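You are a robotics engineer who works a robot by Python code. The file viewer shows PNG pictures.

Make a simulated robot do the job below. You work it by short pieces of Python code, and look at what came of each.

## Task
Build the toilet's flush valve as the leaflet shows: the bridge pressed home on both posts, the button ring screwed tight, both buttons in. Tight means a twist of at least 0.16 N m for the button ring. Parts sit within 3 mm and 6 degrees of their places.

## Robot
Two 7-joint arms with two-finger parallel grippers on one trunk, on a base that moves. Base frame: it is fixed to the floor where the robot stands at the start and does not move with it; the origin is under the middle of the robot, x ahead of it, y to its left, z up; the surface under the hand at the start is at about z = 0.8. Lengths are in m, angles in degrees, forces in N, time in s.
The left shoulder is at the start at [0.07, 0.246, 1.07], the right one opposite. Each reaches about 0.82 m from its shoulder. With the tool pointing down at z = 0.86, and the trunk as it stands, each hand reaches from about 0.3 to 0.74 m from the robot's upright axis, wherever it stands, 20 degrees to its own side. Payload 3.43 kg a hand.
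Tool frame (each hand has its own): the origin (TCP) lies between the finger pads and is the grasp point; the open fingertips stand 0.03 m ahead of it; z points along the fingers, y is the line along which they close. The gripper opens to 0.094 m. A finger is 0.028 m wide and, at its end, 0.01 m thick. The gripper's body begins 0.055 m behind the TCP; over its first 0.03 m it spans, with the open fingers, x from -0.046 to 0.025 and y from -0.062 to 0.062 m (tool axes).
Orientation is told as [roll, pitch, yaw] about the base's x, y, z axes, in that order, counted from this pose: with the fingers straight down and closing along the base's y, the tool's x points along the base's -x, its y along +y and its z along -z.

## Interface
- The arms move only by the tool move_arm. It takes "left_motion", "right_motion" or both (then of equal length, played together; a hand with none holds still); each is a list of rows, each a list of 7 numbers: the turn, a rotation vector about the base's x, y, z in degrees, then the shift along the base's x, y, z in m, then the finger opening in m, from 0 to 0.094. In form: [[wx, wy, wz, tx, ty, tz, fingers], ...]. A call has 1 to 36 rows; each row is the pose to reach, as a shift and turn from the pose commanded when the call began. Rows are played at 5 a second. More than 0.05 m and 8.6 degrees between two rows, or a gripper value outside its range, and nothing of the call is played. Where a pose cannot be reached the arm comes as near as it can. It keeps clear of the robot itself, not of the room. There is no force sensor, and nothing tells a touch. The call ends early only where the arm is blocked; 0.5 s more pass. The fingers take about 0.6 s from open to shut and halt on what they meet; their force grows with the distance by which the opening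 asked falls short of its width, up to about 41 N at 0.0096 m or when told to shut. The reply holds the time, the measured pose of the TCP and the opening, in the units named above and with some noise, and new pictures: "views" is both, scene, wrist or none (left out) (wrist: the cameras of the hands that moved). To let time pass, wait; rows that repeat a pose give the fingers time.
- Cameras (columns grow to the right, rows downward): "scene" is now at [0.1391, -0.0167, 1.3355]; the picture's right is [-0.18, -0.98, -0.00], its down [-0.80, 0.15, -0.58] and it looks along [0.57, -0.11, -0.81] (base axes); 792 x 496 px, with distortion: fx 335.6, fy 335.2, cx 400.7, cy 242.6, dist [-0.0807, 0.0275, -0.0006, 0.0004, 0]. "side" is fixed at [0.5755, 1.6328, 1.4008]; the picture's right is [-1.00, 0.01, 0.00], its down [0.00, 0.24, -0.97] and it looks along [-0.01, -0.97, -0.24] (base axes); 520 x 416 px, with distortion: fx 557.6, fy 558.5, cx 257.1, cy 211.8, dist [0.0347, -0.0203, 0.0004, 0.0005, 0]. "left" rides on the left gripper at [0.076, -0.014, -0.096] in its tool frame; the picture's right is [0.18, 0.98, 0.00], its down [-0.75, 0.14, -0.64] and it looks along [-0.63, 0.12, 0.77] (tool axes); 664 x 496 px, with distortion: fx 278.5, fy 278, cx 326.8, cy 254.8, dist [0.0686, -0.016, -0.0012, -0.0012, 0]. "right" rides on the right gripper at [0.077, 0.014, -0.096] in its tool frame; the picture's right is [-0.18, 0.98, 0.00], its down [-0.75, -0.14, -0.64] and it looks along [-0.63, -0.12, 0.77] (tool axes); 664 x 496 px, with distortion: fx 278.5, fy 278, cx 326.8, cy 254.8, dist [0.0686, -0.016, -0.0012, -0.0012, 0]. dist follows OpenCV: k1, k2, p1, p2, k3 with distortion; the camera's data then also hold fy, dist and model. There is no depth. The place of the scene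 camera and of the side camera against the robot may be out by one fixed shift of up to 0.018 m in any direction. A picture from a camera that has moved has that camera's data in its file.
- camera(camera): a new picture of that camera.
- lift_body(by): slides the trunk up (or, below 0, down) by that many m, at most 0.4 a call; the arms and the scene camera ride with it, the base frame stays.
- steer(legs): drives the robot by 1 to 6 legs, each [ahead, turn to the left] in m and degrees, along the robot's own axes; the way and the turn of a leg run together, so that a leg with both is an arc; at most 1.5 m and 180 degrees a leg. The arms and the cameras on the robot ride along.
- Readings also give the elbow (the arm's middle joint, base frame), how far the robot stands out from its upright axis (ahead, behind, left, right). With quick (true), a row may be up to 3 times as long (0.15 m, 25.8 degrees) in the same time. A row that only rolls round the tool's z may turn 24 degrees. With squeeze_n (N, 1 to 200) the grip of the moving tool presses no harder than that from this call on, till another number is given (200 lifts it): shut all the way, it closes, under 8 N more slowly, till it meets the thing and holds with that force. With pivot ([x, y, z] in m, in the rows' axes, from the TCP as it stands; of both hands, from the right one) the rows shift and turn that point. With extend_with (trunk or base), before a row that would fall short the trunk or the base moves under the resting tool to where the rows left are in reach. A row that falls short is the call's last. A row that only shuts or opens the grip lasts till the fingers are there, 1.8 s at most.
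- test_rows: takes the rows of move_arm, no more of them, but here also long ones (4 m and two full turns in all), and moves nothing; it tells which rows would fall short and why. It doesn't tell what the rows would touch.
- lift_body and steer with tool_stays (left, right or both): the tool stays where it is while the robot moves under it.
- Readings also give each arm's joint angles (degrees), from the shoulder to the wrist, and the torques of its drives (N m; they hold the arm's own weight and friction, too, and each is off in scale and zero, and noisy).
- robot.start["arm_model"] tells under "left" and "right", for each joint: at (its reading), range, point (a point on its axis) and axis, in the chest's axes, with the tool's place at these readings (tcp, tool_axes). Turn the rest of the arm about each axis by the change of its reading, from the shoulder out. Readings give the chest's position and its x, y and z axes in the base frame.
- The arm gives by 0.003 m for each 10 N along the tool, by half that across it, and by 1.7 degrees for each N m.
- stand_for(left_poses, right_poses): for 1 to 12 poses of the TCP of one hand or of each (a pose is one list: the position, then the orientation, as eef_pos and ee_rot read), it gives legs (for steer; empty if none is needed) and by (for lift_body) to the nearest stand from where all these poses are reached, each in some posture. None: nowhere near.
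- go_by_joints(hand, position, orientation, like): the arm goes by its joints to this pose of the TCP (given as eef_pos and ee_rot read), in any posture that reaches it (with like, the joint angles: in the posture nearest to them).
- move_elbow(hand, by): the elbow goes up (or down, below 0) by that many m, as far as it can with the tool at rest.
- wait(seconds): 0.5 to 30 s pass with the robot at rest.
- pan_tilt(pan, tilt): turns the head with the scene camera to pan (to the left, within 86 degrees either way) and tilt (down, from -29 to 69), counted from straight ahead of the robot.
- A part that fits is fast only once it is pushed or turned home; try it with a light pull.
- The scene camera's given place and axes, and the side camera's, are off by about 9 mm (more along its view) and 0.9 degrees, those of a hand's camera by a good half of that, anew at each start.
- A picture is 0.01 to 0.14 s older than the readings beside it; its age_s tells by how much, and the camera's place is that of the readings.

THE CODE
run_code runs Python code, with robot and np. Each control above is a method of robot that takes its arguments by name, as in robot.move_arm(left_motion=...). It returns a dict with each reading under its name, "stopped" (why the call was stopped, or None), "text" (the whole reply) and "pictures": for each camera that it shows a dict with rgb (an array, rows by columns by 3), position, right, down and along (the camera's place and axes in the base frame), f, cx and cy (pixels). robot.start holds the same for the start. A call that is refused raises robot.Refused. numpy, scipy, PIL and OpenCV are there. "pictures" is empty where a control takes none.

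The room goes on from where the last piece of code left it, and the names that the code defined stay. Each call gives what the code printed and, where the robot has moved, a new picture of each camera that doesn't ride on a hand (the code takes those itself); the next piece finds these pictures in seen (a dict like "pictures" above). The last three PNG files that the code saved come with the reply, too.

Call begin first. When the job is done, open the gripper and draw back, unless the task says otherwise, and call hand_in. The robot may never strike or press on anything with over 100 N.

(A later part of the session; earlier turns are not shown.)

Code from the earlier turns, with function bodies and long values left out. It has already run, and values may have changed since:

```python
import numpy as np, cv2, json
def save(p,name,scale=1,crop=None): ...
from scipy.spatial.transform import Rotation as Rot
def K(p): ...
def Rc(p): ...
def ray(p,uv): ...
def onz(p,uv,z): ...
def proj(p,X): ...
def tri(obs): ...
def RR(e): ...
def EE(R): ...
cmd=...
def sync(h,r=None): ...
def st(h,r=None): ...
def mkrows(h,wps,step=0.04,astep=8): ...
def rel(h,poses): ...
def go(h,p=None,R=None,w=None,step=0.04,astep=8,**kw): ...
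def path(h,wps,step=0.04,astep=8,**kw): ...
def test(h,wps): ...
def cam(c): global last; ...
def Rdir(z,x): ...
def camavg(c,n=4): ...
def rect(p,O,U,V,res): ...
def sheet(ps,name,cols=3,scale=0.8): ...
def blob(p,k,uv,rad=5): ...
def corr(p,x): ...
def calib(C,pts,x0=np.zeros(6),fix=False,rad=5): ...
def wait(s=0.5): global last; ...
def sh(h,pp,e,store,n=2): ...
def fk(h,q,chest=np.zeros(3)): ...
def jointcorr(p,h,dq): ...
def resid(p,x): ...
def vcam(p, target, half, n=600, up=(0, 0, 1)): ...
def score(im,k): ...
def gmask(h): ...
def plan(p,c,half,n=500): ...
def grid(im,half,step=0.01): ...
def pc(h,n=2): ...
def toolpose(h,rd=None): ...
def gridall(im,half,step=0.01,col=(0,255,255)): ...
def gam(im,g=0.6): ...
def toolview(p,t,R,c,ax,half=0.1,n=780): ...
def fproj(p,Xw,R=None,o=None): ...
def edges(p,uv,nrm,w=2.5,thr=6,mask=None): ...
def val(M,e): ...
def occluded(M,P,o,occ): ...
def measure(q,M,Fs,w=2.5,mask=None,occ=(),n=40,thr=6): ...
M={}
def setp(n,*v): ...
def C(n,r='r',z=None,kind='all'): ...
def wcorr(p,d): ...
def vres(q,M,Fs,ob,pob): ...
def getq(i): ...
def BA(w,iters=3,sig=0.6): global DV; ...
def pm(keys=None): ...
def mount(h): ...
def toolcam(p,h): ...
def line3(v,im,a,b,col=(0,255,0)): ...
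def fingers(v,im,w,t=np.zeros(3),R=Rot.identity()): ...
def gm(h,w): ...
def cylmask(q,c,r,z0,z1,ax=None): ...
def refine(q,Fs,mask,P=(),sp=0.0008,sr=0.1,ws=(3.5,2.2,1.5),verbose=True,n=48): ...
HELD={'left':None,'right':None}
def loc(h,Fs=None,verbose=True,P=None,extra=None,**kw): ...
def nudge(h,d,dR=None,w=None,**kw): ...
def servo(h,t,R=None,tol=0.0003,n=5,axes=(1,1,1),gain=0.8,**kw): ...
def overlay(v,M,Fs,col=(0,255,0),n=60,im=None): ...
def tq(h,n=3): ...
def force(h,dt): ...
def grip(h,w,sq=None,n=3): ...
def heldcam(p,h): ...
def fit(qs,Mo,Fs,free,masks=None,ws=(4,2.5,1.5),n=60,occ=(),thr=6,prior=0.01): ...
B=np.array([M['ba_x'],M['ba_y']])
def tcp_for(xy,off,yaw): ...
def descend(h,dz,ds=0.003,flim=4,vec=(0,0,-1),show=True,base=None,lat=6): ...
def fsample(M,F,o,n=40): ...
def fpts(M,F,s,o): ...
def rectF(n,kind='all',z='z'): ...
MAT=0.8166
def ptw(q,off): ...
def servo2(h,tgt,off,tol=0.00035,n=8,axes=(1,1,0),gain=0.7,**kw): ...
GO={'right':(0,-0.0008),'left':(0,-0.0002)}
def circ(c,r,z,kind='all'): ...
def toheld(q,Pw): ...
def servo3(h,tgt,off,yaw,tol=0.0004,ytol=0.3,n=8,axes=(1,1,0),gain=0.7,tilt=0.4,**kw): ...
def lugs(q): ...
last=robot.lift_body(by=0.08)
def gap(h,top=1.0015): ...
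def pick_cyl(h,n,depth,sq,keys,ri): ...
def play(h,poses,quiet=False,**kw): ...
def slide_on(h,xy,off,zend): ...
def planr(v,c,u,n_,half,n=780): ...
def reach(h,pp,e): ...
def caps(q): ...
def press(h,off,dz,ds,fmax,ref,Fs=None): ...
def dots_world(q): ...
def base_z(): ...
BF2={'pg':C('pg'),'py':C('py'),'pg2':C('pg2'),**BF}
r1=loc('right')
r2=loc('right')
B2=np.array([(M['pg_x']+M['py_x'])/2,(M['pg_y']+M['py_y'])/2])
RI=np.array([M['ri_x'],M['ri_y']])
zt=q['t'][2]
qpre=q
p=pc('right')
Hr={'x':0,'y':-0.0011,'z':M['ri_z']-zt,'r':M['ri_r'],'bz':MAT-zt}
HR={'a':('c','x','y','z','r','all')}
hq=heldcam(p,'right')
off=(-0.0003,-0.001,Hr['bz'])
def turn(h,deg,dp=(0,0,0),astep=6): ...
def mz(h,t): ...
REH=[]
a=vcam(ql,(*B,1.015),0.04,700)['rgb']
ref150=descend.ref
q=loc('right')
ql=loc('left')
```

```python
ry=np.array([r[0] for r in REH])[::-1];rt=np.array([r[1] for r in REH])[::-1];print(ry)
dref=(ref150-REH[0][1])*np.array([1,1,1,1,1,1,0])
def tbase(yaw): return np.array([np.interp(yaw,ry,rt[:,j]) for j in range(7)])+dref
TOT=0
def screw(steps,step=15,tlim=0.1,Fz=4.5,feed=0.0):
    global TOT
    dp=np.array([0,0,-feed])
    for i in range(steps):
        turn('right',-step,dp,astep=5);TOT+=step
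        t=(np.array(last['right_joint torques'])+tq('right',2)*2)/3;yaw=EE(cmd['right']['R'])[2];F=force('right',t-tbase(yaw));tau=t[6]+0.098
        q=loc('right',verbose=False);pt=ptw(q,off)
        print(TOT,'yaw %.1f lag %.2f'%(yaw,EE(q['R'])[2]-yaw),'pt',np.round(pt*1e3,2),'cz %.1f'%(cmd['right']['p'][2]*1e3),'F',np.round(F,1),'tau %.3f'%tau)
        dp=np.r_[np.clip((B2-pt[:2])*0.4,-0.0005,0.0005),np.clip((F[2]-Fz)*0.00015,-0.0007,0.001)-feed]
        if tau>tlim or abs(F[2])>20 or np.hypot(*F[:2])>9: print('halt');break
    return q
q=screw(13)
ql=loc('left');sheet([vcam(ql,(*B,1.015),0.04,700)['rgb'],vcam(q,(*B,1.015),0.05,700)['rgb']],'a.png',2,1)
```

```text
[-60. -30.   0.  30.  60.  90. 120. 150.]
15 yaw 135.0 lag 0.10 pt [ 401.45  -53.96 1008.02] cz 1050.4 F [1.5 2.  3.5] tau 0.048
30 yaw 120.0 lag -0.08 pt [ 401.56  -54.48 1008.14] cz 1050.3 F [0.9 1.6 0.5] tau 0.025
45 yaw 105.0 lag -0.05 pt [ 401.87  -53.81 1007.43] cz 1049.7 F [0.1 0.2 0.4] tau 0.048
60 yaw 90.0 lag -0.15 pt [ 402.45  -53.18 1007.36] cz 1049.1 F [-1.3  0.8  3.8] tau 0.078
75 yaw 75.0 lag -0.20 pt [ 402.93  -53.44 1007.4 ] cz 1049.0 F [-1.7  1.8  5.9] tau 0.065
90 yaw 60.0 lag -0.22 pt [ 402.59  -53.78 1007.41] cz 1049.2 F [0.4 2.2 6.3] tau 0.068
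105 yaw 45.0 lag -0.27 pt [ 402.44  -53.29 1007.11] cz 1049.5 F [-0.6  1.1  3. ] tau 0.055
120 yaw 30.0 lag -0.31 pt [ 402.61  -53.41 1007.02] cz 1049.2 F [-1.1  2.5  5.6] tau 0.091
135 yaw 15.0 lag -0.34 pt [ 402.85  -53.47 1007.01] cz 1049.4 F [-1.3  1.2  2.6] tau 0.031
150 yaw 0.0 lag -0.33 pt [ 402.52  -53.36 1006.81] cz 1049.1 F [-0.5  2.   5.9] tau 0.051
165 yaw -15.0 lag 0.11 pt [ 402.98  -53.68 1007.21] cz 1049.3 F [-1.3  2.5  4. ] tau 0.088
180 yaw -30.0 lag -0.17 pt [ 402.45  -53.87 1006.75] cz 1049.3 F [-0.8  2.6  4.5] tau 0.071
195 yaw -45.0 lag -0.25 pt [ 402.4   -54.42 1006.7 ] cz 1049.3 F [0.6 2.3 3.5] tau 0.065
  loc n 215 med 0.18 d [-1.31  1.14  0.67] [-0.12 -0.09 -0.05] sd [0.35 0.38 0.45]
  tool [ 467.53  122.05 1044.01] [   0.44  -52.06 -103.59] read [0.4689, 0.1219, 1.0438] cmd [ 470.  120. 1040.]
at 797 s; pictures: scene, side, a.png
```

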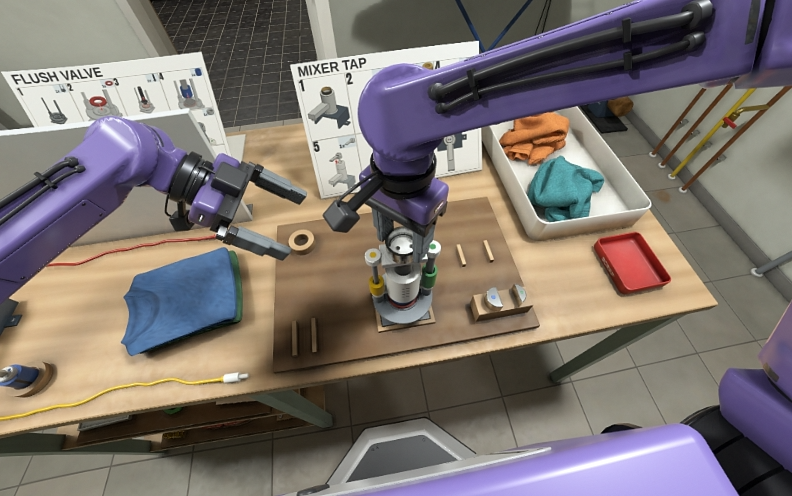

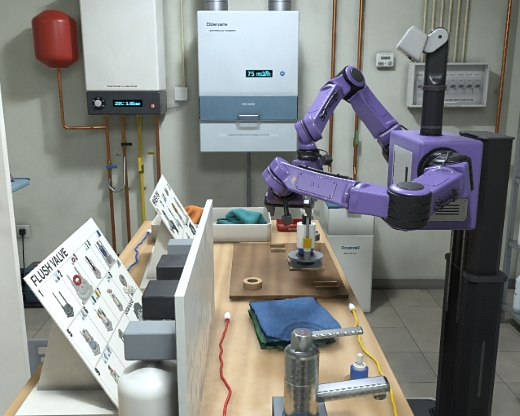

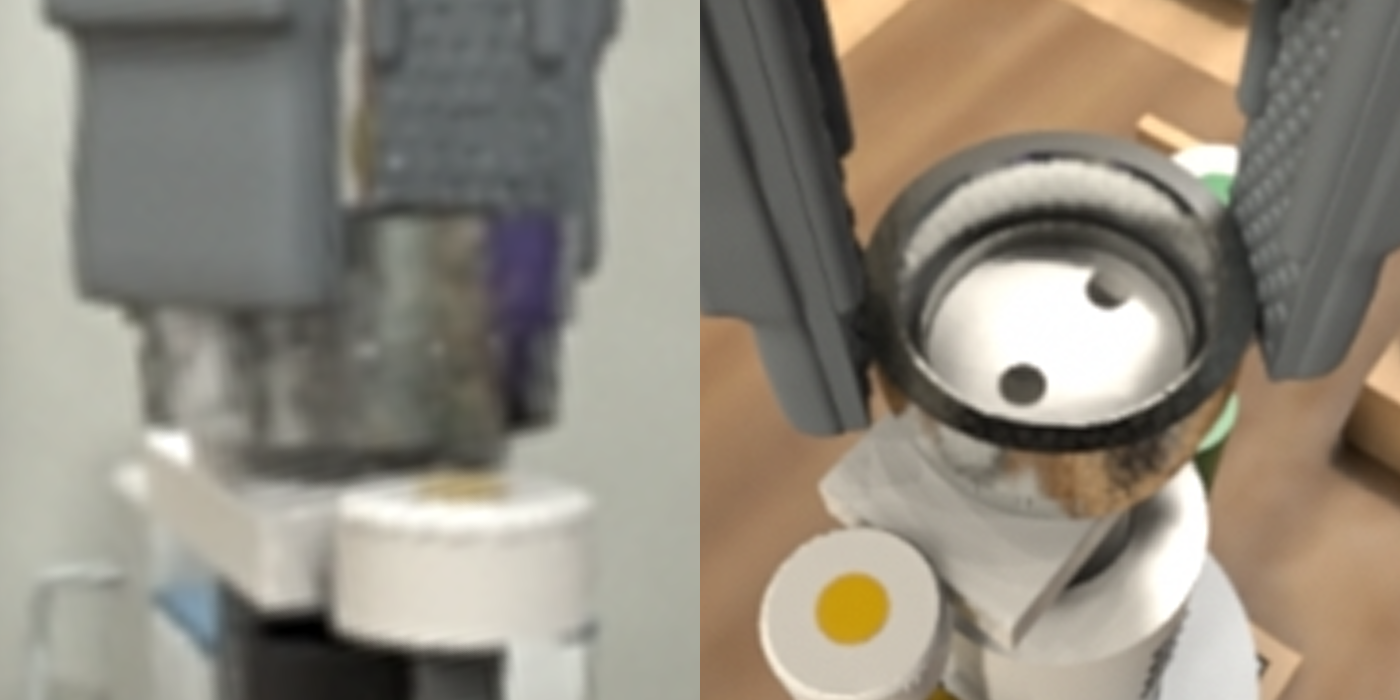

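```python
def regrip(back,zpt):
    nudge('right',(0,0,0.001));grip('right',0.064,None,3);turn('right',back,astep=8)
    yaw=EE(cmd['right']['R'])[2]
    q=servo3('right',(*B2,zpt),off,yaw,axes=(1,1,1),tol=0.0006,n=4)
    grip('right',0.0,25,5);nudge('right',(0,0,-0.001));t=tq('right',2);q=loc('right',verbose=False)
    print('regrip',np.round(ptw(q,off)*1e3,2),np.round(force('right',t-tbase(yaw)),1),t[6]+0.098);return q
regrip(195,1.0067)
q=screw(14,tlim=0.125,feed=0.0001,Fz=4)
ql=loc('left');sheet([vcam(ql,(*B,1.015),0.04,700)['rgb'],vcam(q,(*B,1.015),0.05,700)['rgb']],'a.png',2,1)
```

```text
width 0.064
  servo [ 0.8   1.13 -0.75][ 0.07 -0.18  0.05] [0.59 0.36 0.01][ 0.09 -0.18  0.04] [ 0.62  0.42 -0.03][ 0.09 -0.18  0.04] [ 0.67  0.41 -0.01][ 0.08 -0.18  0.02] [-1.03 -0.11  0.17][ 0.06 -0.23  0.1 ] pt [ 403.59  -53.53 1006.53] rot [  0.16  -0.17 149.9 ]
width 0.0506
regrip [ 403.02  -53.49 1006.21] [-1.1  0.7  2.5] 0.018000000000000002
210 yaw 135.0 lag -0.19 pt [ 402.84  -53.28 1006.27] cz 1048.6 F [0.1 0.6 3.4] tau 0.088
225 yaw 120.0 lag 0.04 pt [ 403.09  -52.98 1006.22] cz 1048.4 F [-0.8 -1.   3.1] tau 0.071
240 yaw 105.0 lag -0.10 pt [ 402.95  -53.51 1005.93] cz 1048.2 F [-1.9  0.   6.8] tau 0.068
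255 yaw 90.0 lag -0.05 pt [ 403.34  -53.28 1006.  ] cz 1048.5 F [-1.3  0.1  3.1] tau 0.078
270 yaw 75.0 lag -0.05 pt [ 402.9   -53.41 1005.86] cz 1048.3 F [-1.6  0.3 -1.3] tau 0.048
285 yaw 60.0 lag -0.18 pt [ 402.88  -53.89 1005.62] cz 1047.5 F [-0.8  2.   3.7] tau 0.075
300 yaw 45.0 lag -0.13 pt [ 403.06  -53.37 1005.62] cz 1047.3 F [-1.4  0.6  2.6] tau 0.061
315 yaw 30.0 lag -0.34 pt [ 402.82  -53.66 1005.41] cz 1047.0 F [-1.4  1.6  5.8] tau 0.081
330 yaw 15.0 lag -0.28 pt [ 402.58  -53.58 1005.22] cz 1047.2 F [-1.6  2.   6.1] tau 0.081
345 yaw 0.0 lag -0.12 pt [ 402.51  -53.61 1005.28] cz 1047.4 F [-1.4  1.5  2.9] tau 0.085
360 yaw -15.0 lag -0.17 pt [ 402.23  -53.2  1005.21] cz 1047.1 F [-0.   1.5  2.4] tau 0.061
375 yaw -30.0 lag -0.21 pt [ 402.51  -53.38 1004.92] cz 1046.8 F [-1.4  1.8  6. ] tau 0.078
390 yaw -45.0 lag -0.20 pt [ 403.19  -54.09 1005.45] cz 1047.0 F [-0.3  2.6  2.5] tau 0.071
405 yaw -60.0 lag -0.20 pt [ 402.69  -54.65 1004.74] cz 1046.7 F [-0.9  2.1  6.5] tau 0.075
  loc n 214 med 0.20 d [-1.73  1.7   0.5 ] [-0.11 -0.17  0.04] sd [0.36 0.39 0.45]
  tool [ 466.36  122.49 1044.87] [   0.52  -51.98 -103.6 ] read [0.4672, 0.1218, 1.0431] cmd [ 470.  120. 1040.]
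at 841 s; pictures: scene, side, a.png
```

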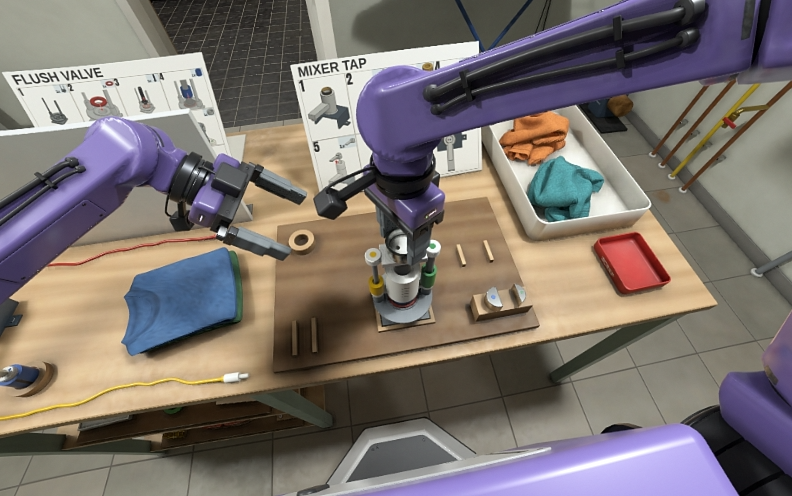

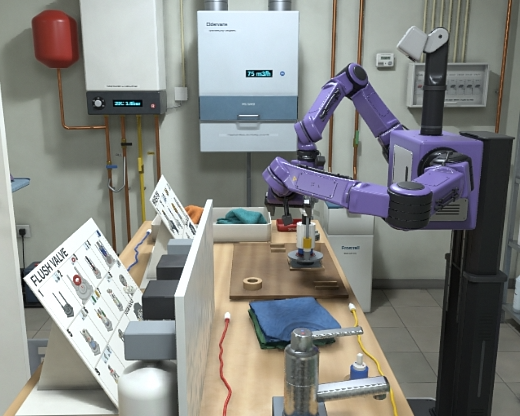

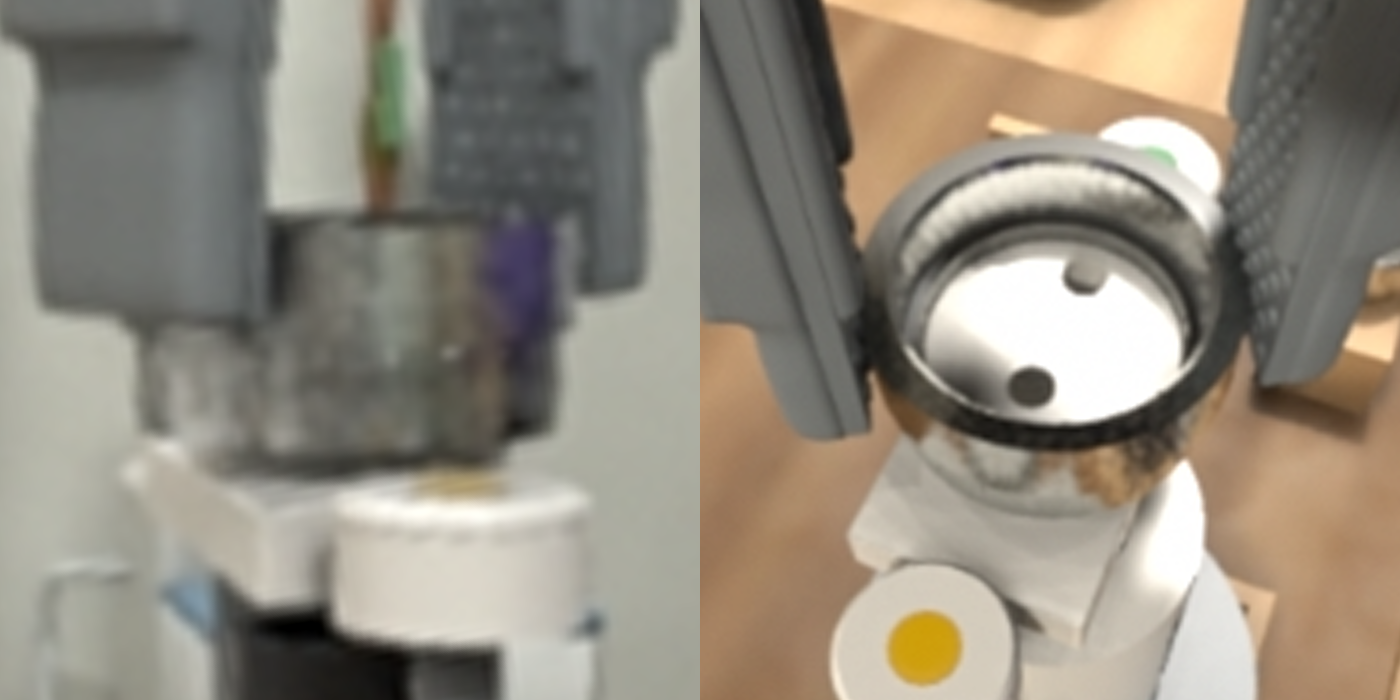

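```python
def regrip(back,zpt,sq):
    nudge('right',(0,0,0.001));grip('right',0.064,None,3);turn('right',back,astep=8)
    yaw=EE(cmd['right']['R'])[2]
    q=servo3('right',(*B2,zpt),off,yaw,axes=(1,1,1),tol=0.0006,n=4)
    grip('right',0.0,sq,8);nudge('right',(0,0,-0.0007));t=tq('right',2);q=loc('right',verbose=False)
    print('regrip',np.round(ptw(q,off)*1e3,2),np.round(force('right',t-tbase(yaw)),1),t[6]+0.098);return q
regrip(210,1.0048,9)
q=screw(21,step=10,tlim=0.13,feed=0.00007,Fz=3)
ql=loc('left');sheet([vcam(ql,(*B,1.015),0.04,700)['rgb'],vcam(q,(*B,1.015),0.05,700)['rgb']],'a.png',2,1)
```

```text
width 0.0645
  servo [0.26 0.12 0.26][ 0.03 -0.33 -0.18] pt [ 402.31  -53.76 1004.54] rot [  0.19  -0.27 150.18]
width 0.0512
regrip [ 402.6   -53.63 1004.38] [0.9 2.2 0.1] 0.008000000000000007
415 yaw 140.0 lag -0.18 pt [ 402.56  -53.54 1004.57] cz 1046.9 F [1.1 2.  4.1] tau 0.091
425 yaw 130.0 lag -0.37 pt [ 402.52  -53.6  1004.62] cz 1047.0 F [0.6 1.4 3.7] tau 0.091
435 yaw 120.0 lag -0.29 pt [ 402.54  -53.51 1004.09] cz 1047.0 F [-1.1  0.9  3.2] tau 0.078
445 yaw 110.0 lag -0.37 pt [ 402.56  -53.7  1004.09] cz 1047.0 F [0.1 0.4 3.7] tau 0.081
455 yaw 100.0 lag -0.22 pt [ 402.63  -53.63 1004.16] cz 1047.1 F [1.  0.7 4.1] tau 0.078
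465 yaw 90.0 lag -0.10 pt [ 402.63  -53.56 1004.25] cz 1047.1 F [0.2 0.3 3.5] tau 0.068
475 yaw 80.0 lag 0.10 pt [ 402.78  -53.92 1004.1 ] cz 1047.2 F [ 0.7  1.5 -0.1] tau 0.065
485 yaw 70.0 lag -0.20 pt [ 402.76  -53.08 1004.09] cz 1046.6 F [-1.3  0.4  3.1] tau 0.058
495 yaw 60.0 lag -0.24 pt [ 402.54  -53.49 1003.96] cz 1046.6 F [-0.6  2.   3.4] tau 0.088
505 yaw 50.0 lag -0.22 pt [ 402.55  -53.64 1003.95] cz 1046.6 F [-0.6  2.2  3.5] tau 0.068
515 yaw 40.0 lag -0.26 pt [ 403.04  -53.32 1003.92] cz 1046.6 F [-1.   2.2  2.9] tau 0.058
525 yaw 30.0 lag -0.30 pt [ 402.65  -53.57 1003.72] cz 1046.5 F [0.3 1.8 3.3] tau 0.061
535 yaw 20.0 lag 0.19 pt [ 402.87  -53.59 1003.58] cz 1046.5 F [-1.2  1.5  3. ] tau 0.068
545 yaw 10.0 lag -0.20 pt [ 402.75  -53.63 1003.54] cz 1046.4 F [-1.2  1.6  3.3] tau 0.078
555 yaw 0.0 lag -0.10 pt [ 402.41  -53.72 1003.57] cz 1046.4 F [0.4 1.7 2.9] tau 0.045
565 yaw -10.0 lag -0.11 pt [ 402.74  -53.48 1003.64] cz 1046.3 F [-1.1  2.1  3.9] tau 0.088
575 yaw -20.0 lag -0.21 pt [ 402.91  -53.78 1003.59] cz 1046.3 F [-1.   2.2  2.8] tau 0.051
585 yaw -30.0 lag 0.07 pt [ 403.36  -54.28 1003.61] cz 1046.2 F [-0.7  1.2  0.7] tau 0.018
595 yaw -40.0 lag -0.11 pt [ 402.81  -54.05 1003.28] cz 1045.8 F [0.3 0.7 2.2] tau 0.048
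605 yaw -50.0 lag 0.12 pt [ 402.45  -53.88 1003.06] cz 1045.6 F [1.2 1.4 3.2] tau 0.085
615 yaw -60.0 lag -0.23 pt [ 402.74  -53.87 1002.84] cz 1045.6 F [1.  1.4 2.9] tau 0.071
  loc n 213 med 0.17 d [-1.8   1.33  1.26] [-0.07 -0.11  0.05] sd [0.36 0.38 0.45]
  tool [ 467.06  121.22 1044.32] [   0.43  -51.98 -103.54] read [0.4688, 0.1221, 1.0434] cmd [ 470.  120. 1040.]
at 894 s; pictures: scene, side, a.png
```

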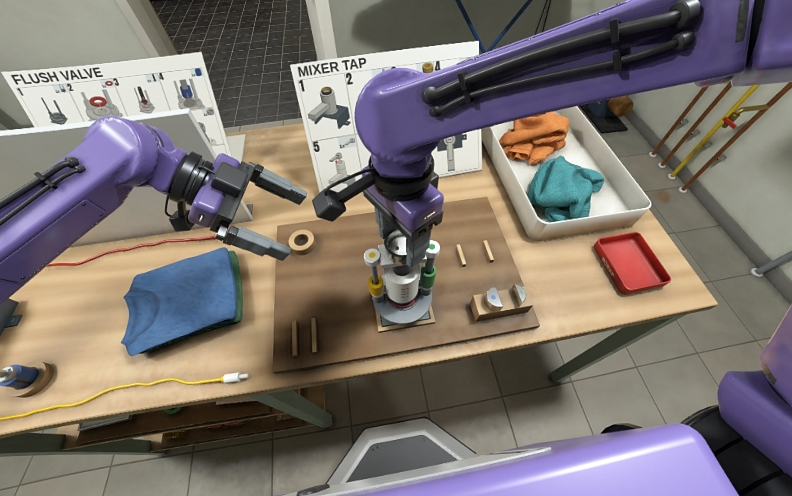

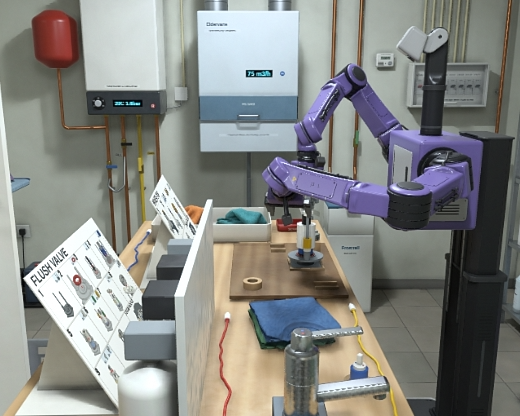

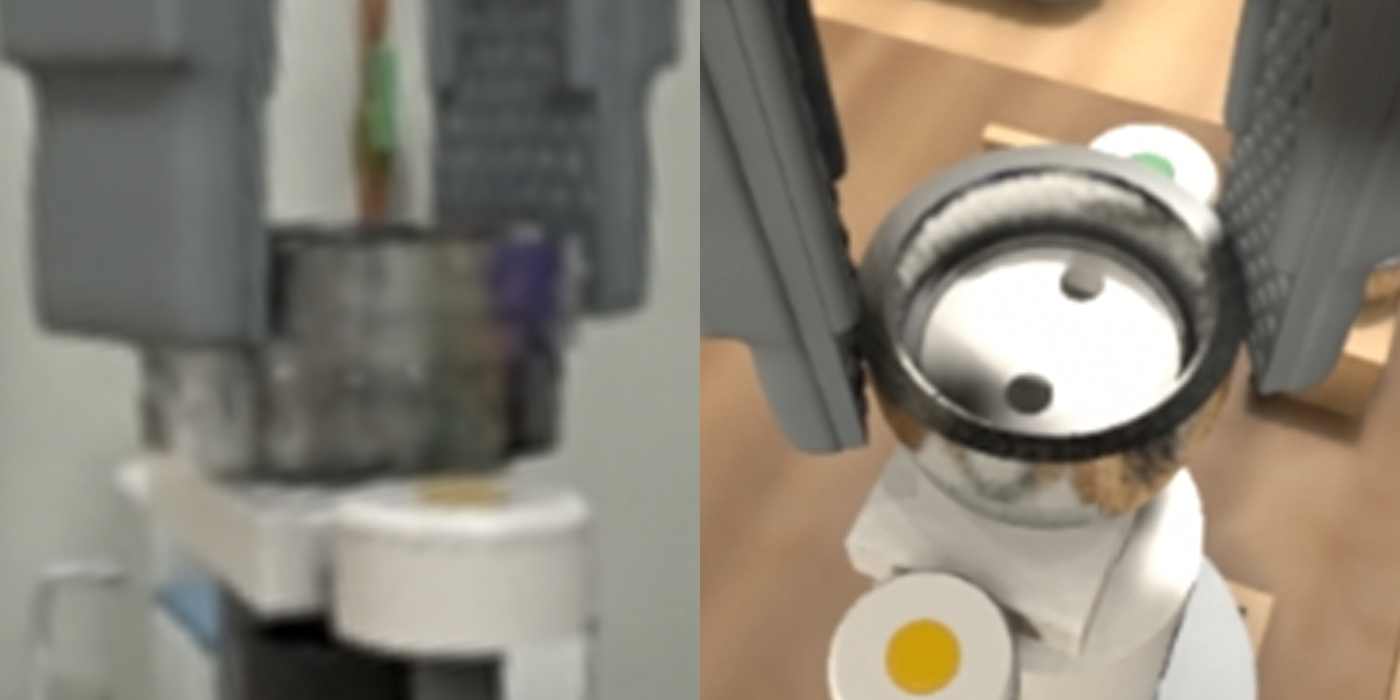

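```python
regrip(210,1.0031,9)
q=screw(30,step=7,tlim=0.13,feed=0.00005,Fz=3)
ql=loc('left');sheet([vcam(ql,(*B,1.015),0.04,700)['rgb'],vcam(q,(*B,1.015),0.05,700)['rgb']],'a.png',2,1)
```

```text
width 0.0643
  servo [ 1.6  -0.15 -0.13][ 0.19 -0.24 -0.04] [ 0.43 -0.66  0.4 ][ 0.2  -0.24 -0.03] [-0.04 -0.56 -0.76][ 0.16 -0.32  0.  ] [ 0.42  0.12 -0.29][ 0.2  -0.22 -0.06] pt [ 402.15  -53.77 1003.39] rot [  0.29  -0.09 150.06]
width 0.051
regrip [ 402.09  -53.45 1003.4 ] [0.9 2.3 3.1] 0.033
622 yaw 143.0 lag 0.18 pt [ 402.44  -53.66 1003.38] cz 1045.5 F [-0.9  1.9  3. ] tau 0.058
629 yaw 136.0 lag 0.04 pt [ 402.45  -54.11 1003.62] cz 1045.4 F [-0.5  2.5  4.2] tau 0.061
636 yaw 129.0 lag 0.12 pt [ 402.75  -54.98 1003.92] cz 1045.6 F [-0.7  1.5  1.4] tau 0.061
643 yaw 122.0 lag 0.09 pt [ 403.1   -54.29 1003.6 ] cz 1045.3 F [-1.3  1.4  3. ] tau 0.068
650 yaw 115.0 lag -0.03 pt [ 402.88  -54.13 1003.29] cz 1045.2 F [-1.5  1.4  3.4] tau 0.075
657 yaw 108.0 lag 0.14 pt [ 402.33  -53.46 1003.18] cz 1045.3 F [-0.3  1.3  3.4] tau 0.071
664 yaw 101.0 lag -0.03 pt [ 402.94  -53.67 1003.  ] cz 1045.3 F [-1.1  2.1  3.3] tau 0.095
671 yaw 94.0 lag -0.04 pt [ 402.76  -53.11 1002.64] cz 1045.3 F [0.1 1.6 3.1] tau 0.081
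678 yaw 87.0 lag 0.02 pt [ 402.4   -52.71 1002.65] cz 1045.2 F [ 0.2  0.2 -0.3] tau 0.061
685 yaw 80.0 lag -0.18 pt [ 403.21  -53.18 1003.08] cz 1044.7 F [1.  1.8 3.1] tau 0.071
692 yaw 73.0 lag -0.22 pt [ 402.88  -53.22 1002.68] cz 1044.6 F [1.3 1.9 5.6] tau 0.051
699 yaw 66.0 lag -0.12 pt [ 402.96  -54.11 1002.7 ] cz 1045.0 F [1.1 2.2 3.1] tau 0.058
706 yaw 59.0 lag -0.23 pt [ 402.69  -53.44 1002.68] cz 1044.9 F [2.4 1.6 2.9] tau 0.058
713 yaw 52.0 lag -0.19 pt [ 401.94  -53.54 1002.55] cz 1044.9 F [2.7 2.1 6.6] tau 0.065
720 yaw 45.0 lag 0.02 pt [ 402.2   -54.37 1002.53] cz 1045.4 F [2.3 1.7 3.8] tau 0.081
727 yaw 38.0 lag 0.00 pt [ 402.61  -53.77 1002.2 ] cz 1045.4 F [ 0.8  0.6 -0.9] tau 0.061
734 yaw 31.0 lag 0.01 pt [ 402.78  -54.32 1002.17] cz 1044.8 F [ 1.2  1.4 -0.3] tau 0.051
741 yaw 24.0 lag -0.08 pt [ 402.71  -53.19 1001.86] cz 1044.3 F [0.8 1.  2.9] tau 0.071
748 yaw 17.0 lag 0.07 pt [ 402.54  -53.72 1001.84] cz 1044.2 F [1.1 1.2 2.8] tau 0.071
755 yaw 10.0 lag 0.04 pt [ 402.57  -53.5  1001.82] cz 1044.1 F [1.2 1.5 2.8] tau 0.055
762 yaw 3.0 lag -0.01 pt [ 402.49  -53.88 1001.87] cz 1044.1 F [0.7 1.3 3.3] tau 0.075
769 yaw -4.0 lag 0.15 pt [ 402.72  -53.45 1001.7 ] cz 1044.1 F [0.8 1.5 4.4] tau 0.071
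776 yaw -11.0 lag 0.02 pt [ 402.83  -53.53 1001.8 ] cz 1044.2 F [-0.8  1.7  3.5] tau 0.058
783 yaw -18.0 lag 0.20 pt [ 402.95  -53.63 1001.91] cz 1044.2 F [ 0.4  0.4 -1.4] tau 0.058
790 yaw -25.0 lag -0.06 pt [ 402.74  -54.42 1001.75] cz 1043.5 F [1.2 1.2 2.6] tau 0.071
797 yaw -32.0 lag 0.11 pt [ 402.85  -54.43 1001.98] cz 1043.4 F [1.3 1.3 3.8] tau 0.068
804 yaw -39.0 lag 0.06 pt [ 402.68  -53.4  1001.11] cz 1043.5 F [0.7 0.5 4.8] tau 0.055
811 yaw -46.0 lag -0.09 pt [ 402.85  -53.67 1001.01] cz 1043.7 F [1.5 1.4 5.5] tau 0.081
818 yaw -53.0 lag 0.14 pt [ 402.48  -53.77 1000.96] cz 1044.0 F [1.6 1.3 2.7] tau 0.068
825 yaw -60.0 lag 0.01 pt [ 402.64  -53.86 1000.78] cz 1043.9 F [1.2 1.2 5.5] tau 0.085
  loc n 214 med 0.15 d [-1.19  0.89  1.11] [-0.07 -0.07  0.01] sd [0.34 0.37 0.45]
  tool [ 467.29  120.79 1044.26] [   0.39  -51.98 -103.55] read [0.4681, 0.1212, 1.0433] cmd [ 470.  120. 1040.]
at 966 s; pictures: scene, side, a.png
```

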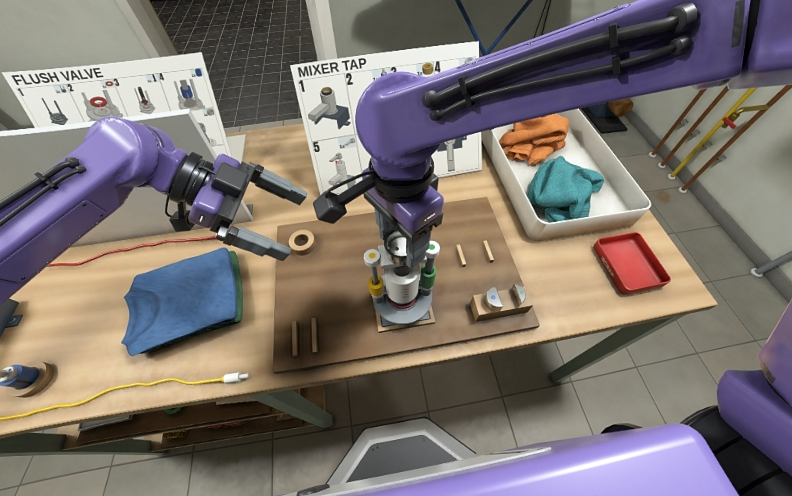

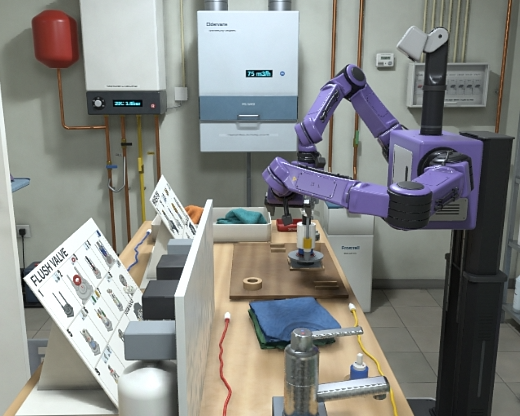

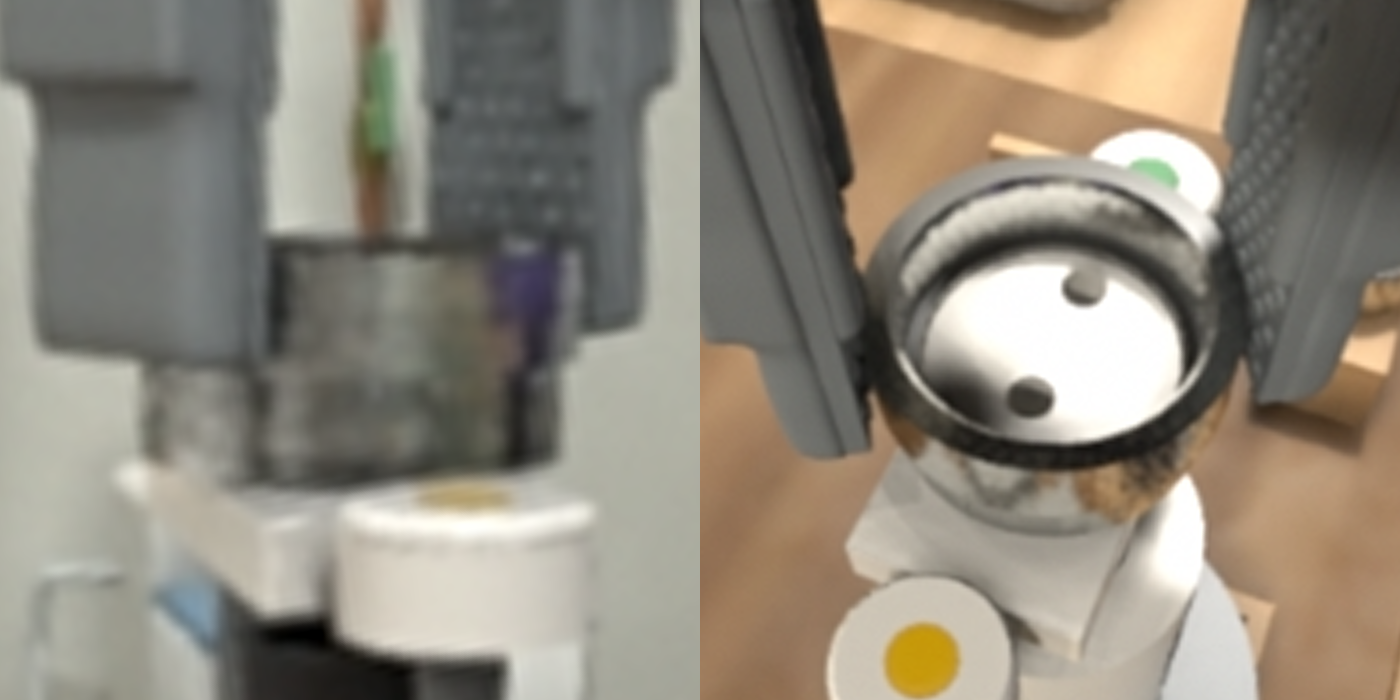

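```python
def ring_z(v):
    M2=dict(M,ri_x=B2[0],ri_y=B2[1],ri_z=1.028);m=gm('right',last['right_width'])
    fit(v,M2,{'a':C('ri',kind='all')},['ri_x','ri_y','ri_z'],m,ws=(4,2.5,1.5));return M2
ring_z(q)
regrip(210,1.002,9)
q=screw(30,step=7,tlim=0.13,feed=0.00004,Fz=2.5);ring_z(q)
ql=loc('left');sheet([vcam(ql,(*B,1.015),0.04,700)['rgb'],vcam(q,(*B,1.015),0.05,700)['rgb']],'a.png',2,1)
```

```text
fit n 34 med 0.09 {'ri_x': '402.16(0.22)', 'ri_y': '-53.27(0.26)', 'ri_z': '1027.46(0.44)'}
width 0.0641
  servo [1.55 0.78 0.49][ 0.14 -0.26  0.13] [ 0.07 -0.29 -0.8 ][ 0.16 -0.28  0.17] [-0.37 -0.41  0.49][ 0.16 -0.42  0.16] [-0.45 -0.21 -0.15][-0.2   0.3   0.13] pt [ 403.02  -53.43 1002.15] rot [ -0.33   0.16 149.87]
width 0.0503
regrip [ 403.23  -53.39 1001.9 ] [ 0.4  0.6 -0.7] -0.021999999999999992
832 yaw 143.0 lag 0.07 pt [ 403.17  -53.82 1002.09] cz 1044.3 F [2.2 0.8 2.9] tau 0.091
839 yaw 136.0 lag -0.09 pt [ 402.96  -54.04 1002.01] cz 1044.3 F [1.7 0.2 0.3] tau 0.078
846 yaw 129.0 lag -0.09 pt [ 402.74  -54.05 1001.71] cz 1044.0 F [1.7 0.4 0. ] tau 0.048
853 yaw 122.0 lag 0.14 pt [ 402.69  -54.02 1001.92] cz 1043.5 F [2.5 0.3 2.9] tau 0.051
860 yaw 115.0 lag -0.07 pt [ 402.91  -53.62 1001.62] cz 1043.6 F [ 0.5 -1.   2.9] tau 0.095
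867 yaw 108.0 lag 0.11 pt [ 402.35  -54.33 1001.32] cz 1043.6 F [2.7 0.  2.6] tau 0.051
874 yaw 101.0 lag -0.07 pt [ 402.54  -54.33 1001.35] cz 1043.6 F [1.  0.1 3.1] tau 0.078
881 yaw 94.0 lag 0.08 pt [ 402.23  -53.81 1000.88] cz 1043.6 F [ 1.4 -0.3  4.8] tau 0.058
888 yaw 87.0 lag 0.01 pt [ 402.42  -52.95 1001.17] cz 1043.9 F [ 0.6 -1.2  5.2] tau 0.065
895 yaw 80.0 lag 0.20 pt [ 402.91  -52.67 1001.45] cz 1044.3 F [-0.4 -0.5  1.7] tau 0.021
902 yaw 73.0 lag 0.03 pt [ 402.32  -53.26 1000.93] cz 1044.1 F [ 0.7 -0.4  2.7] tau 0.068
909 yaw 66.0 lag -0.12 pt [ 402.17  -53.68 1000.66] cz 1044.1 F [ 1.  -0.6  5.3] tau 0.068
916 yaw 59.0 lag -0.15 pt [ 402.14  -53.55 1000.67] cz 1044.5 F [-0.4  0.1  2.5] tau 0.088
923 yaw 52.0 lag -0.06 pt [ 402.1   -53.48 1000.72] cz 1044.4 F [-0.6  0.   2.9] tau 0.068
930 yaw 45.0 lag 0.15 pt [ 403.59  -53.4  1000.97] cz 1044.5 F [-0.7  0.6 -1.1] tau 0.025
937 yaw 38.0 lag 0.15 pt [ 403.05  -53.59 1000.76] cz 1043.9 F [-0.1  0.5  1.2] tau 0.065
944 yaw 31.0 lag 0.15 pt [ 403.    -53.4  1000.67] cz 1043.6 F [ 0.2  0.3 -1.1] tau 0.065
951 yaw 24.0 lag 0.22 pt [ 403.01  -53.65 1000.78] cz 1043.1 F [ 0.4  1.4 -1.4] tau 0.061
958 yaw 17.0 lag -0.03 pt [ 402.82  -53.82 1000.69] cz 1042.4 F [-1.1  1.3  2.3] tau 0.085
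965 yaw 10.0 lag 0.17 pt [ 403.24  -53.78 1000.6 ] cz 1042.4 F [-0.7  0.8  2.2] tau 0.061
972 yaw 3.0 lag 0.12 pt [ 402.09  -53.83 1000.48] cz 1042.3 F [-0.3  1.5  2.4] tau 0.058
979 yaw -4.0 lag -0.02 pt [ 402.04  -53.09 1000.11] cz 1042.2 F [-1.6  0.9  5.7] tau 0.088
986 yaw -11.0 lag 0.21 pt [ 402.36  -52.91 1000.18] cz 1042.7 F [-1.   0.4  2.3] tau 0.061
993 yaw -18.0 lag 0.19 pt [ 402.76  -52.76 1000.43] cz 1042.6 F [-0.8  0.3  2.2] tau 0.048
1000 yaw -25.0 lag -0.14 pt [ 403.18  -53.21 1000.43] cz 1042.5 F [-0.6  1.7  3.2] tau 0.108
1007 yaw -32.0 lag 0.06 pt [ 402.84  -53.43 1000.21] cz 1042.6 F [-0.8  1.3  2.6] tau 0.081
1014 yaw -39.0 lag -0.10 pt [ 403.07  -54.08 1000.12] cz 1042.5 F [-0.6  1.9  2.2] tau 0.088
1021 yaw -46.0 lag -0.14 pt [402.65 -54.05 999.79] cz 1042.5 F [0.4 0.9 1.9] tau 0.075
1028 yaw -53.0 lag 0.06 pt [402.67 -54.15 999.85] cz 1042.3 F [1.2 0.8 2. ] tau 0.048
1035 yaw -60.0 lag -0.03 pt [402.93 -54.55 999.98] cz 1042.2 F [1.7 1.5 2.7] tau 0.091
  fit n 33 med 0.15 {'ri_x': '403.27(0.25)', 'ri_y': '-55.04(0.29)', 'ri_z': '1026.58(0.50)'}
  loc n 214 med 0.21 d [-1.94  2.15  1.11] [-0.11 -0.13  0.05] sd [0.36 0.4  0.46]
  tool [ 466.83  122.05 1044.25] [   0.49  -52.01 -103.58] read [0.4692, 0.1218, 1.0431] cmd [ 470.  120. 1040.]
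at 1038 s; pictures: scene, side, a.png
```

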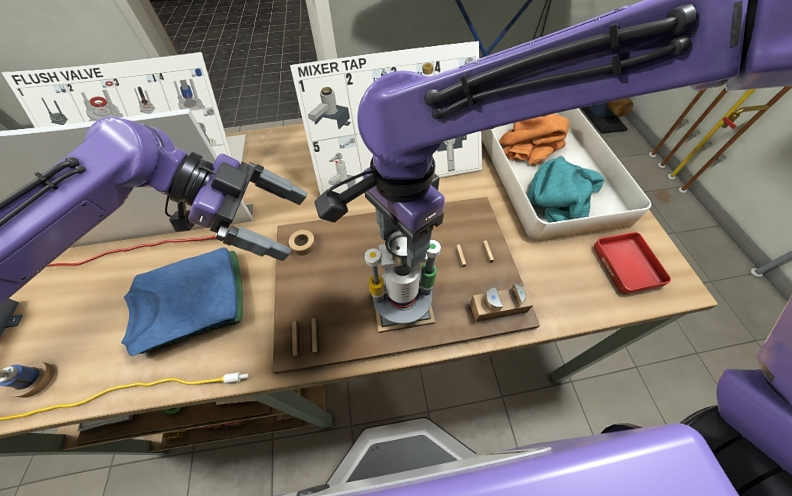

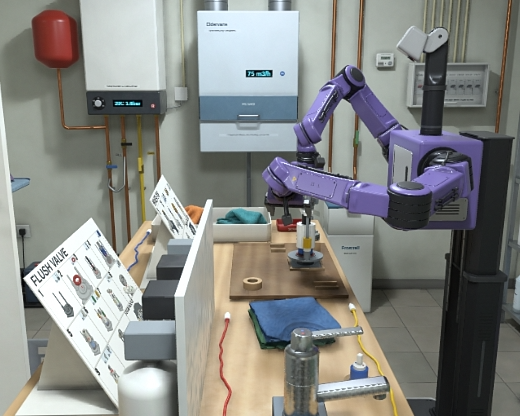

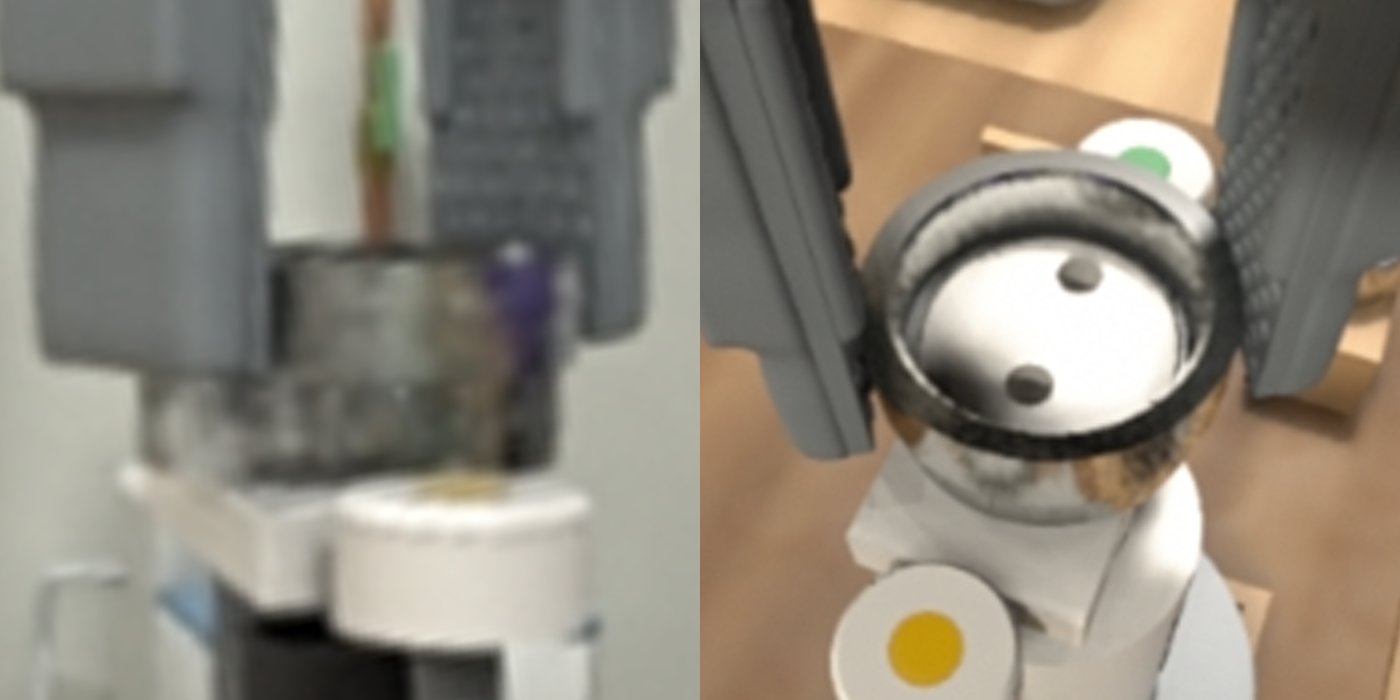

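```python
regrip(210,1.001,10)
q=screw(42,step=5,tlim=0.14,feed=0.00002,Fz=2.5);ring_z(q)
ql=loc('left');sheet([vcam(ql,(*B,1.015),0.04,700)['rgb'],vcam(q,(*B,1.015),0.05,700)['rgb']],'a.png',2,1)
```

```text
width 0.0636
  servo [0.96 0.21 1.54][0.06 0.03 0.06] [ 0.06 -0.09  0.57][0.15 0.12 0.06] pt [ 402.5   -53.55 1000.43] rot [  0.07   0.18 149.94]
width 0.0516
regrip [ 402.17  -53.07 1000.11] [ 0.4  0.7 -0.3] -0.026999999999999996
1040 yaw 145.0 lag -0.03 pt [ 402.26  -53.34 1000.08] cz 1043.6 F [ 0.1  0.3 -0.3] tau 0.031
1045 yaw 140.0 lag 0.08 pt [ 402.74  -53.3  1000.3 ] cz 1043.2 F [ 0.6  0.6 -0.5] tau 0.085
1050 yaw 135.0 lag -0.18 pt [ 402.76  -53.46 1000.2 ] cz 1042.7 F [0.5 0.3 3. ] tau 0.075
1055 yaw 130.0 lag 0.04 pt [ 402.46  -53.82 1000.19] cz 1042.7 F [1.  1.9 0. ] tau 0.045
1060 yaw 125.0 lag 0.09 pt [ 402.9   -53.38 1000.27] cz 1042.3 F [1.1 2.1 3.8] tau 0.135
1065 yaw 120.0 lag 0.25 pt [ 402.62  -53.42 1000.15] cz 1042.5 F [ 0.7  1.1 -0.2] tau 0.228
halt
  fit n 35 med 0.08 {'ri_x': '403.01(0.18)', 'ri_y': '-54.03(0.23)', 'ri_z': '1027.04(0.37)'}
  loc n 214 med 0.18 d [-1.9   1.52  1.23] [-0.08 -0.11  0.06] sd [0.36 0.39 0.45]
  tool [ 467.07  121.21 1044.28] [   0.43  -51.97 -103.53] read [0.4694, 0.1216, 1.0431] cmd [ 470.  120. 1040.]
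at 1062 s; pictures: scene, side, a.png
```

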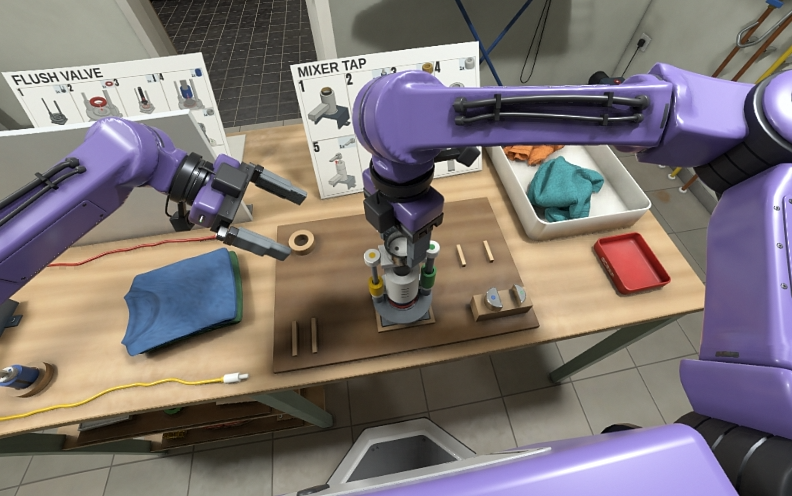

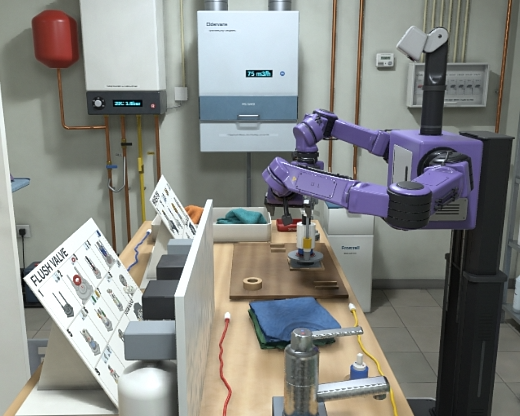

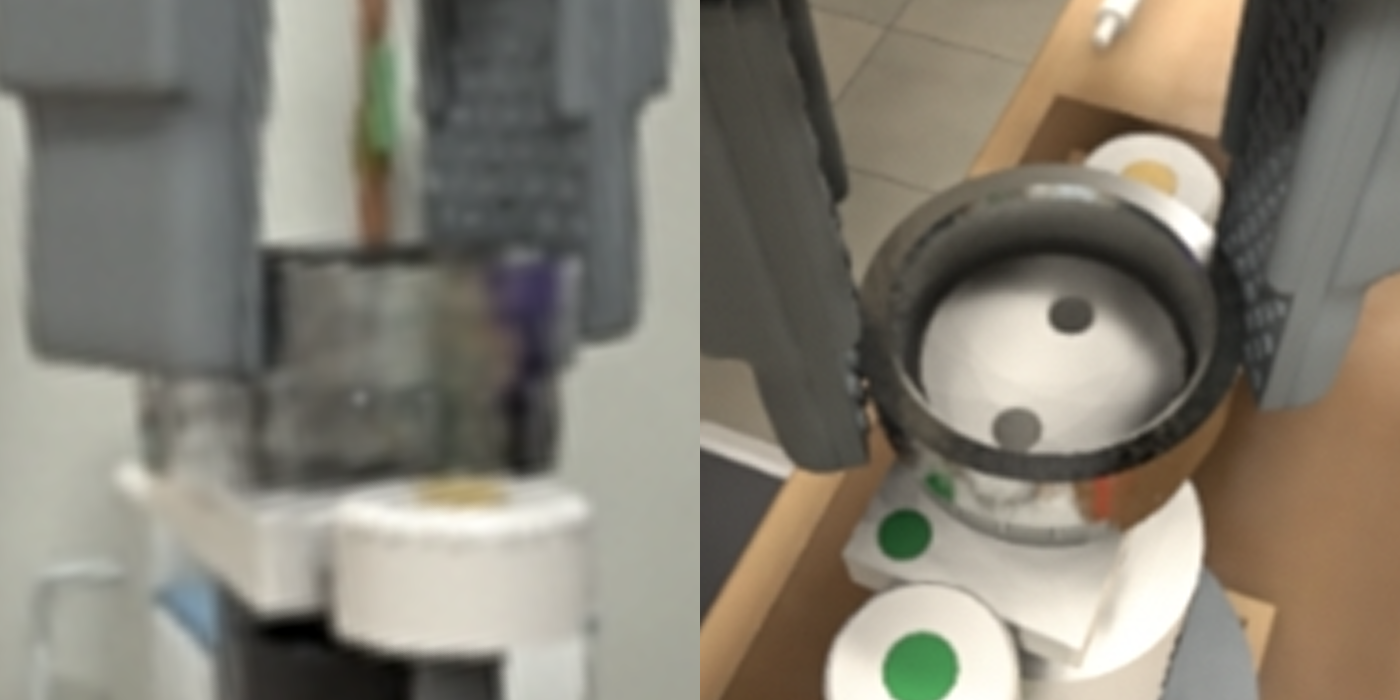

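```python
print(tq('right',6)[6]+0.098)
for i in range(6):
    turn('right',-2,(0,0,-0.0001));TOT+=2;t=tq('right',6);yaw=EE(cmd['right']['R'])[2];q=loc('right',verbose=False);tau=t[6]+0.098
    print(TOT,'lag %.2f'%(EE(q['R'])[2]-yaw),np.round(ptw(q,off)*1e3,2),np.round(force('right',t-tbase(yaw)),1),'tau %.3f'%tau)
    if tau>0.295: break
M2=dict(M);fit(q,M2,{k:BF2[k] for k in('pg','pg2')},['pg_x','pg_y','pg2_x','pg2_y'],gm('right',0.051))
ql=loc('left');sheet([vcam(ql,(*B,0.93),0.12,700)['rgb'],vcam(q,(*B,1.015),0.05,700)['rgb']],'a.png',2,1)
```

```text
0.16466666666666668
1067 lag 0.37 [402.57 -53.27 999.96] [0.6 1.3 2.9] tau 0.211
1069 lag 0.23 [ 402.75  -53.77 1000.34] [1.  1.7 3.1] tau 0.243
1071 lag 0.30 [402.2  -52.89 999.67] [2.2 1.5 3.2] tau 0.225
1073 lag 0.34 [402.63 -53.54 999.81] [ 1.4  1.3 -0.2] tau 0.210
1075 lag 0.27 [ 402.59  -53.46 1000.06] [1.4 1.7 0.8] tau 0.156
1077 lag 0.32 [402.89 -53.81 999.99] [1.5 1.7 2.5] tau 0.161
  fit n 120 med 0.24 {'pg_x': '402.44(0.08)', 'pg_y': '-99.04(0.09)', 'pg2_x': '391.60(0.20)', 'pg2_y': '-82.00(0.15)'}
  loc n 214 med 0.18 d [-1.71  1.58  1.14] [-0.09 -0.11  0.04] sd [0.36 0.38 0.45]
  tool [ 467.23  121.38 1044.13] [   0.43  -51.99 -103.55] read [0.4688, 0.1211, 1.0428] cmd [ 470.  120. 1040.]
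at 1087 s; pictures: scene, side, a.png
```

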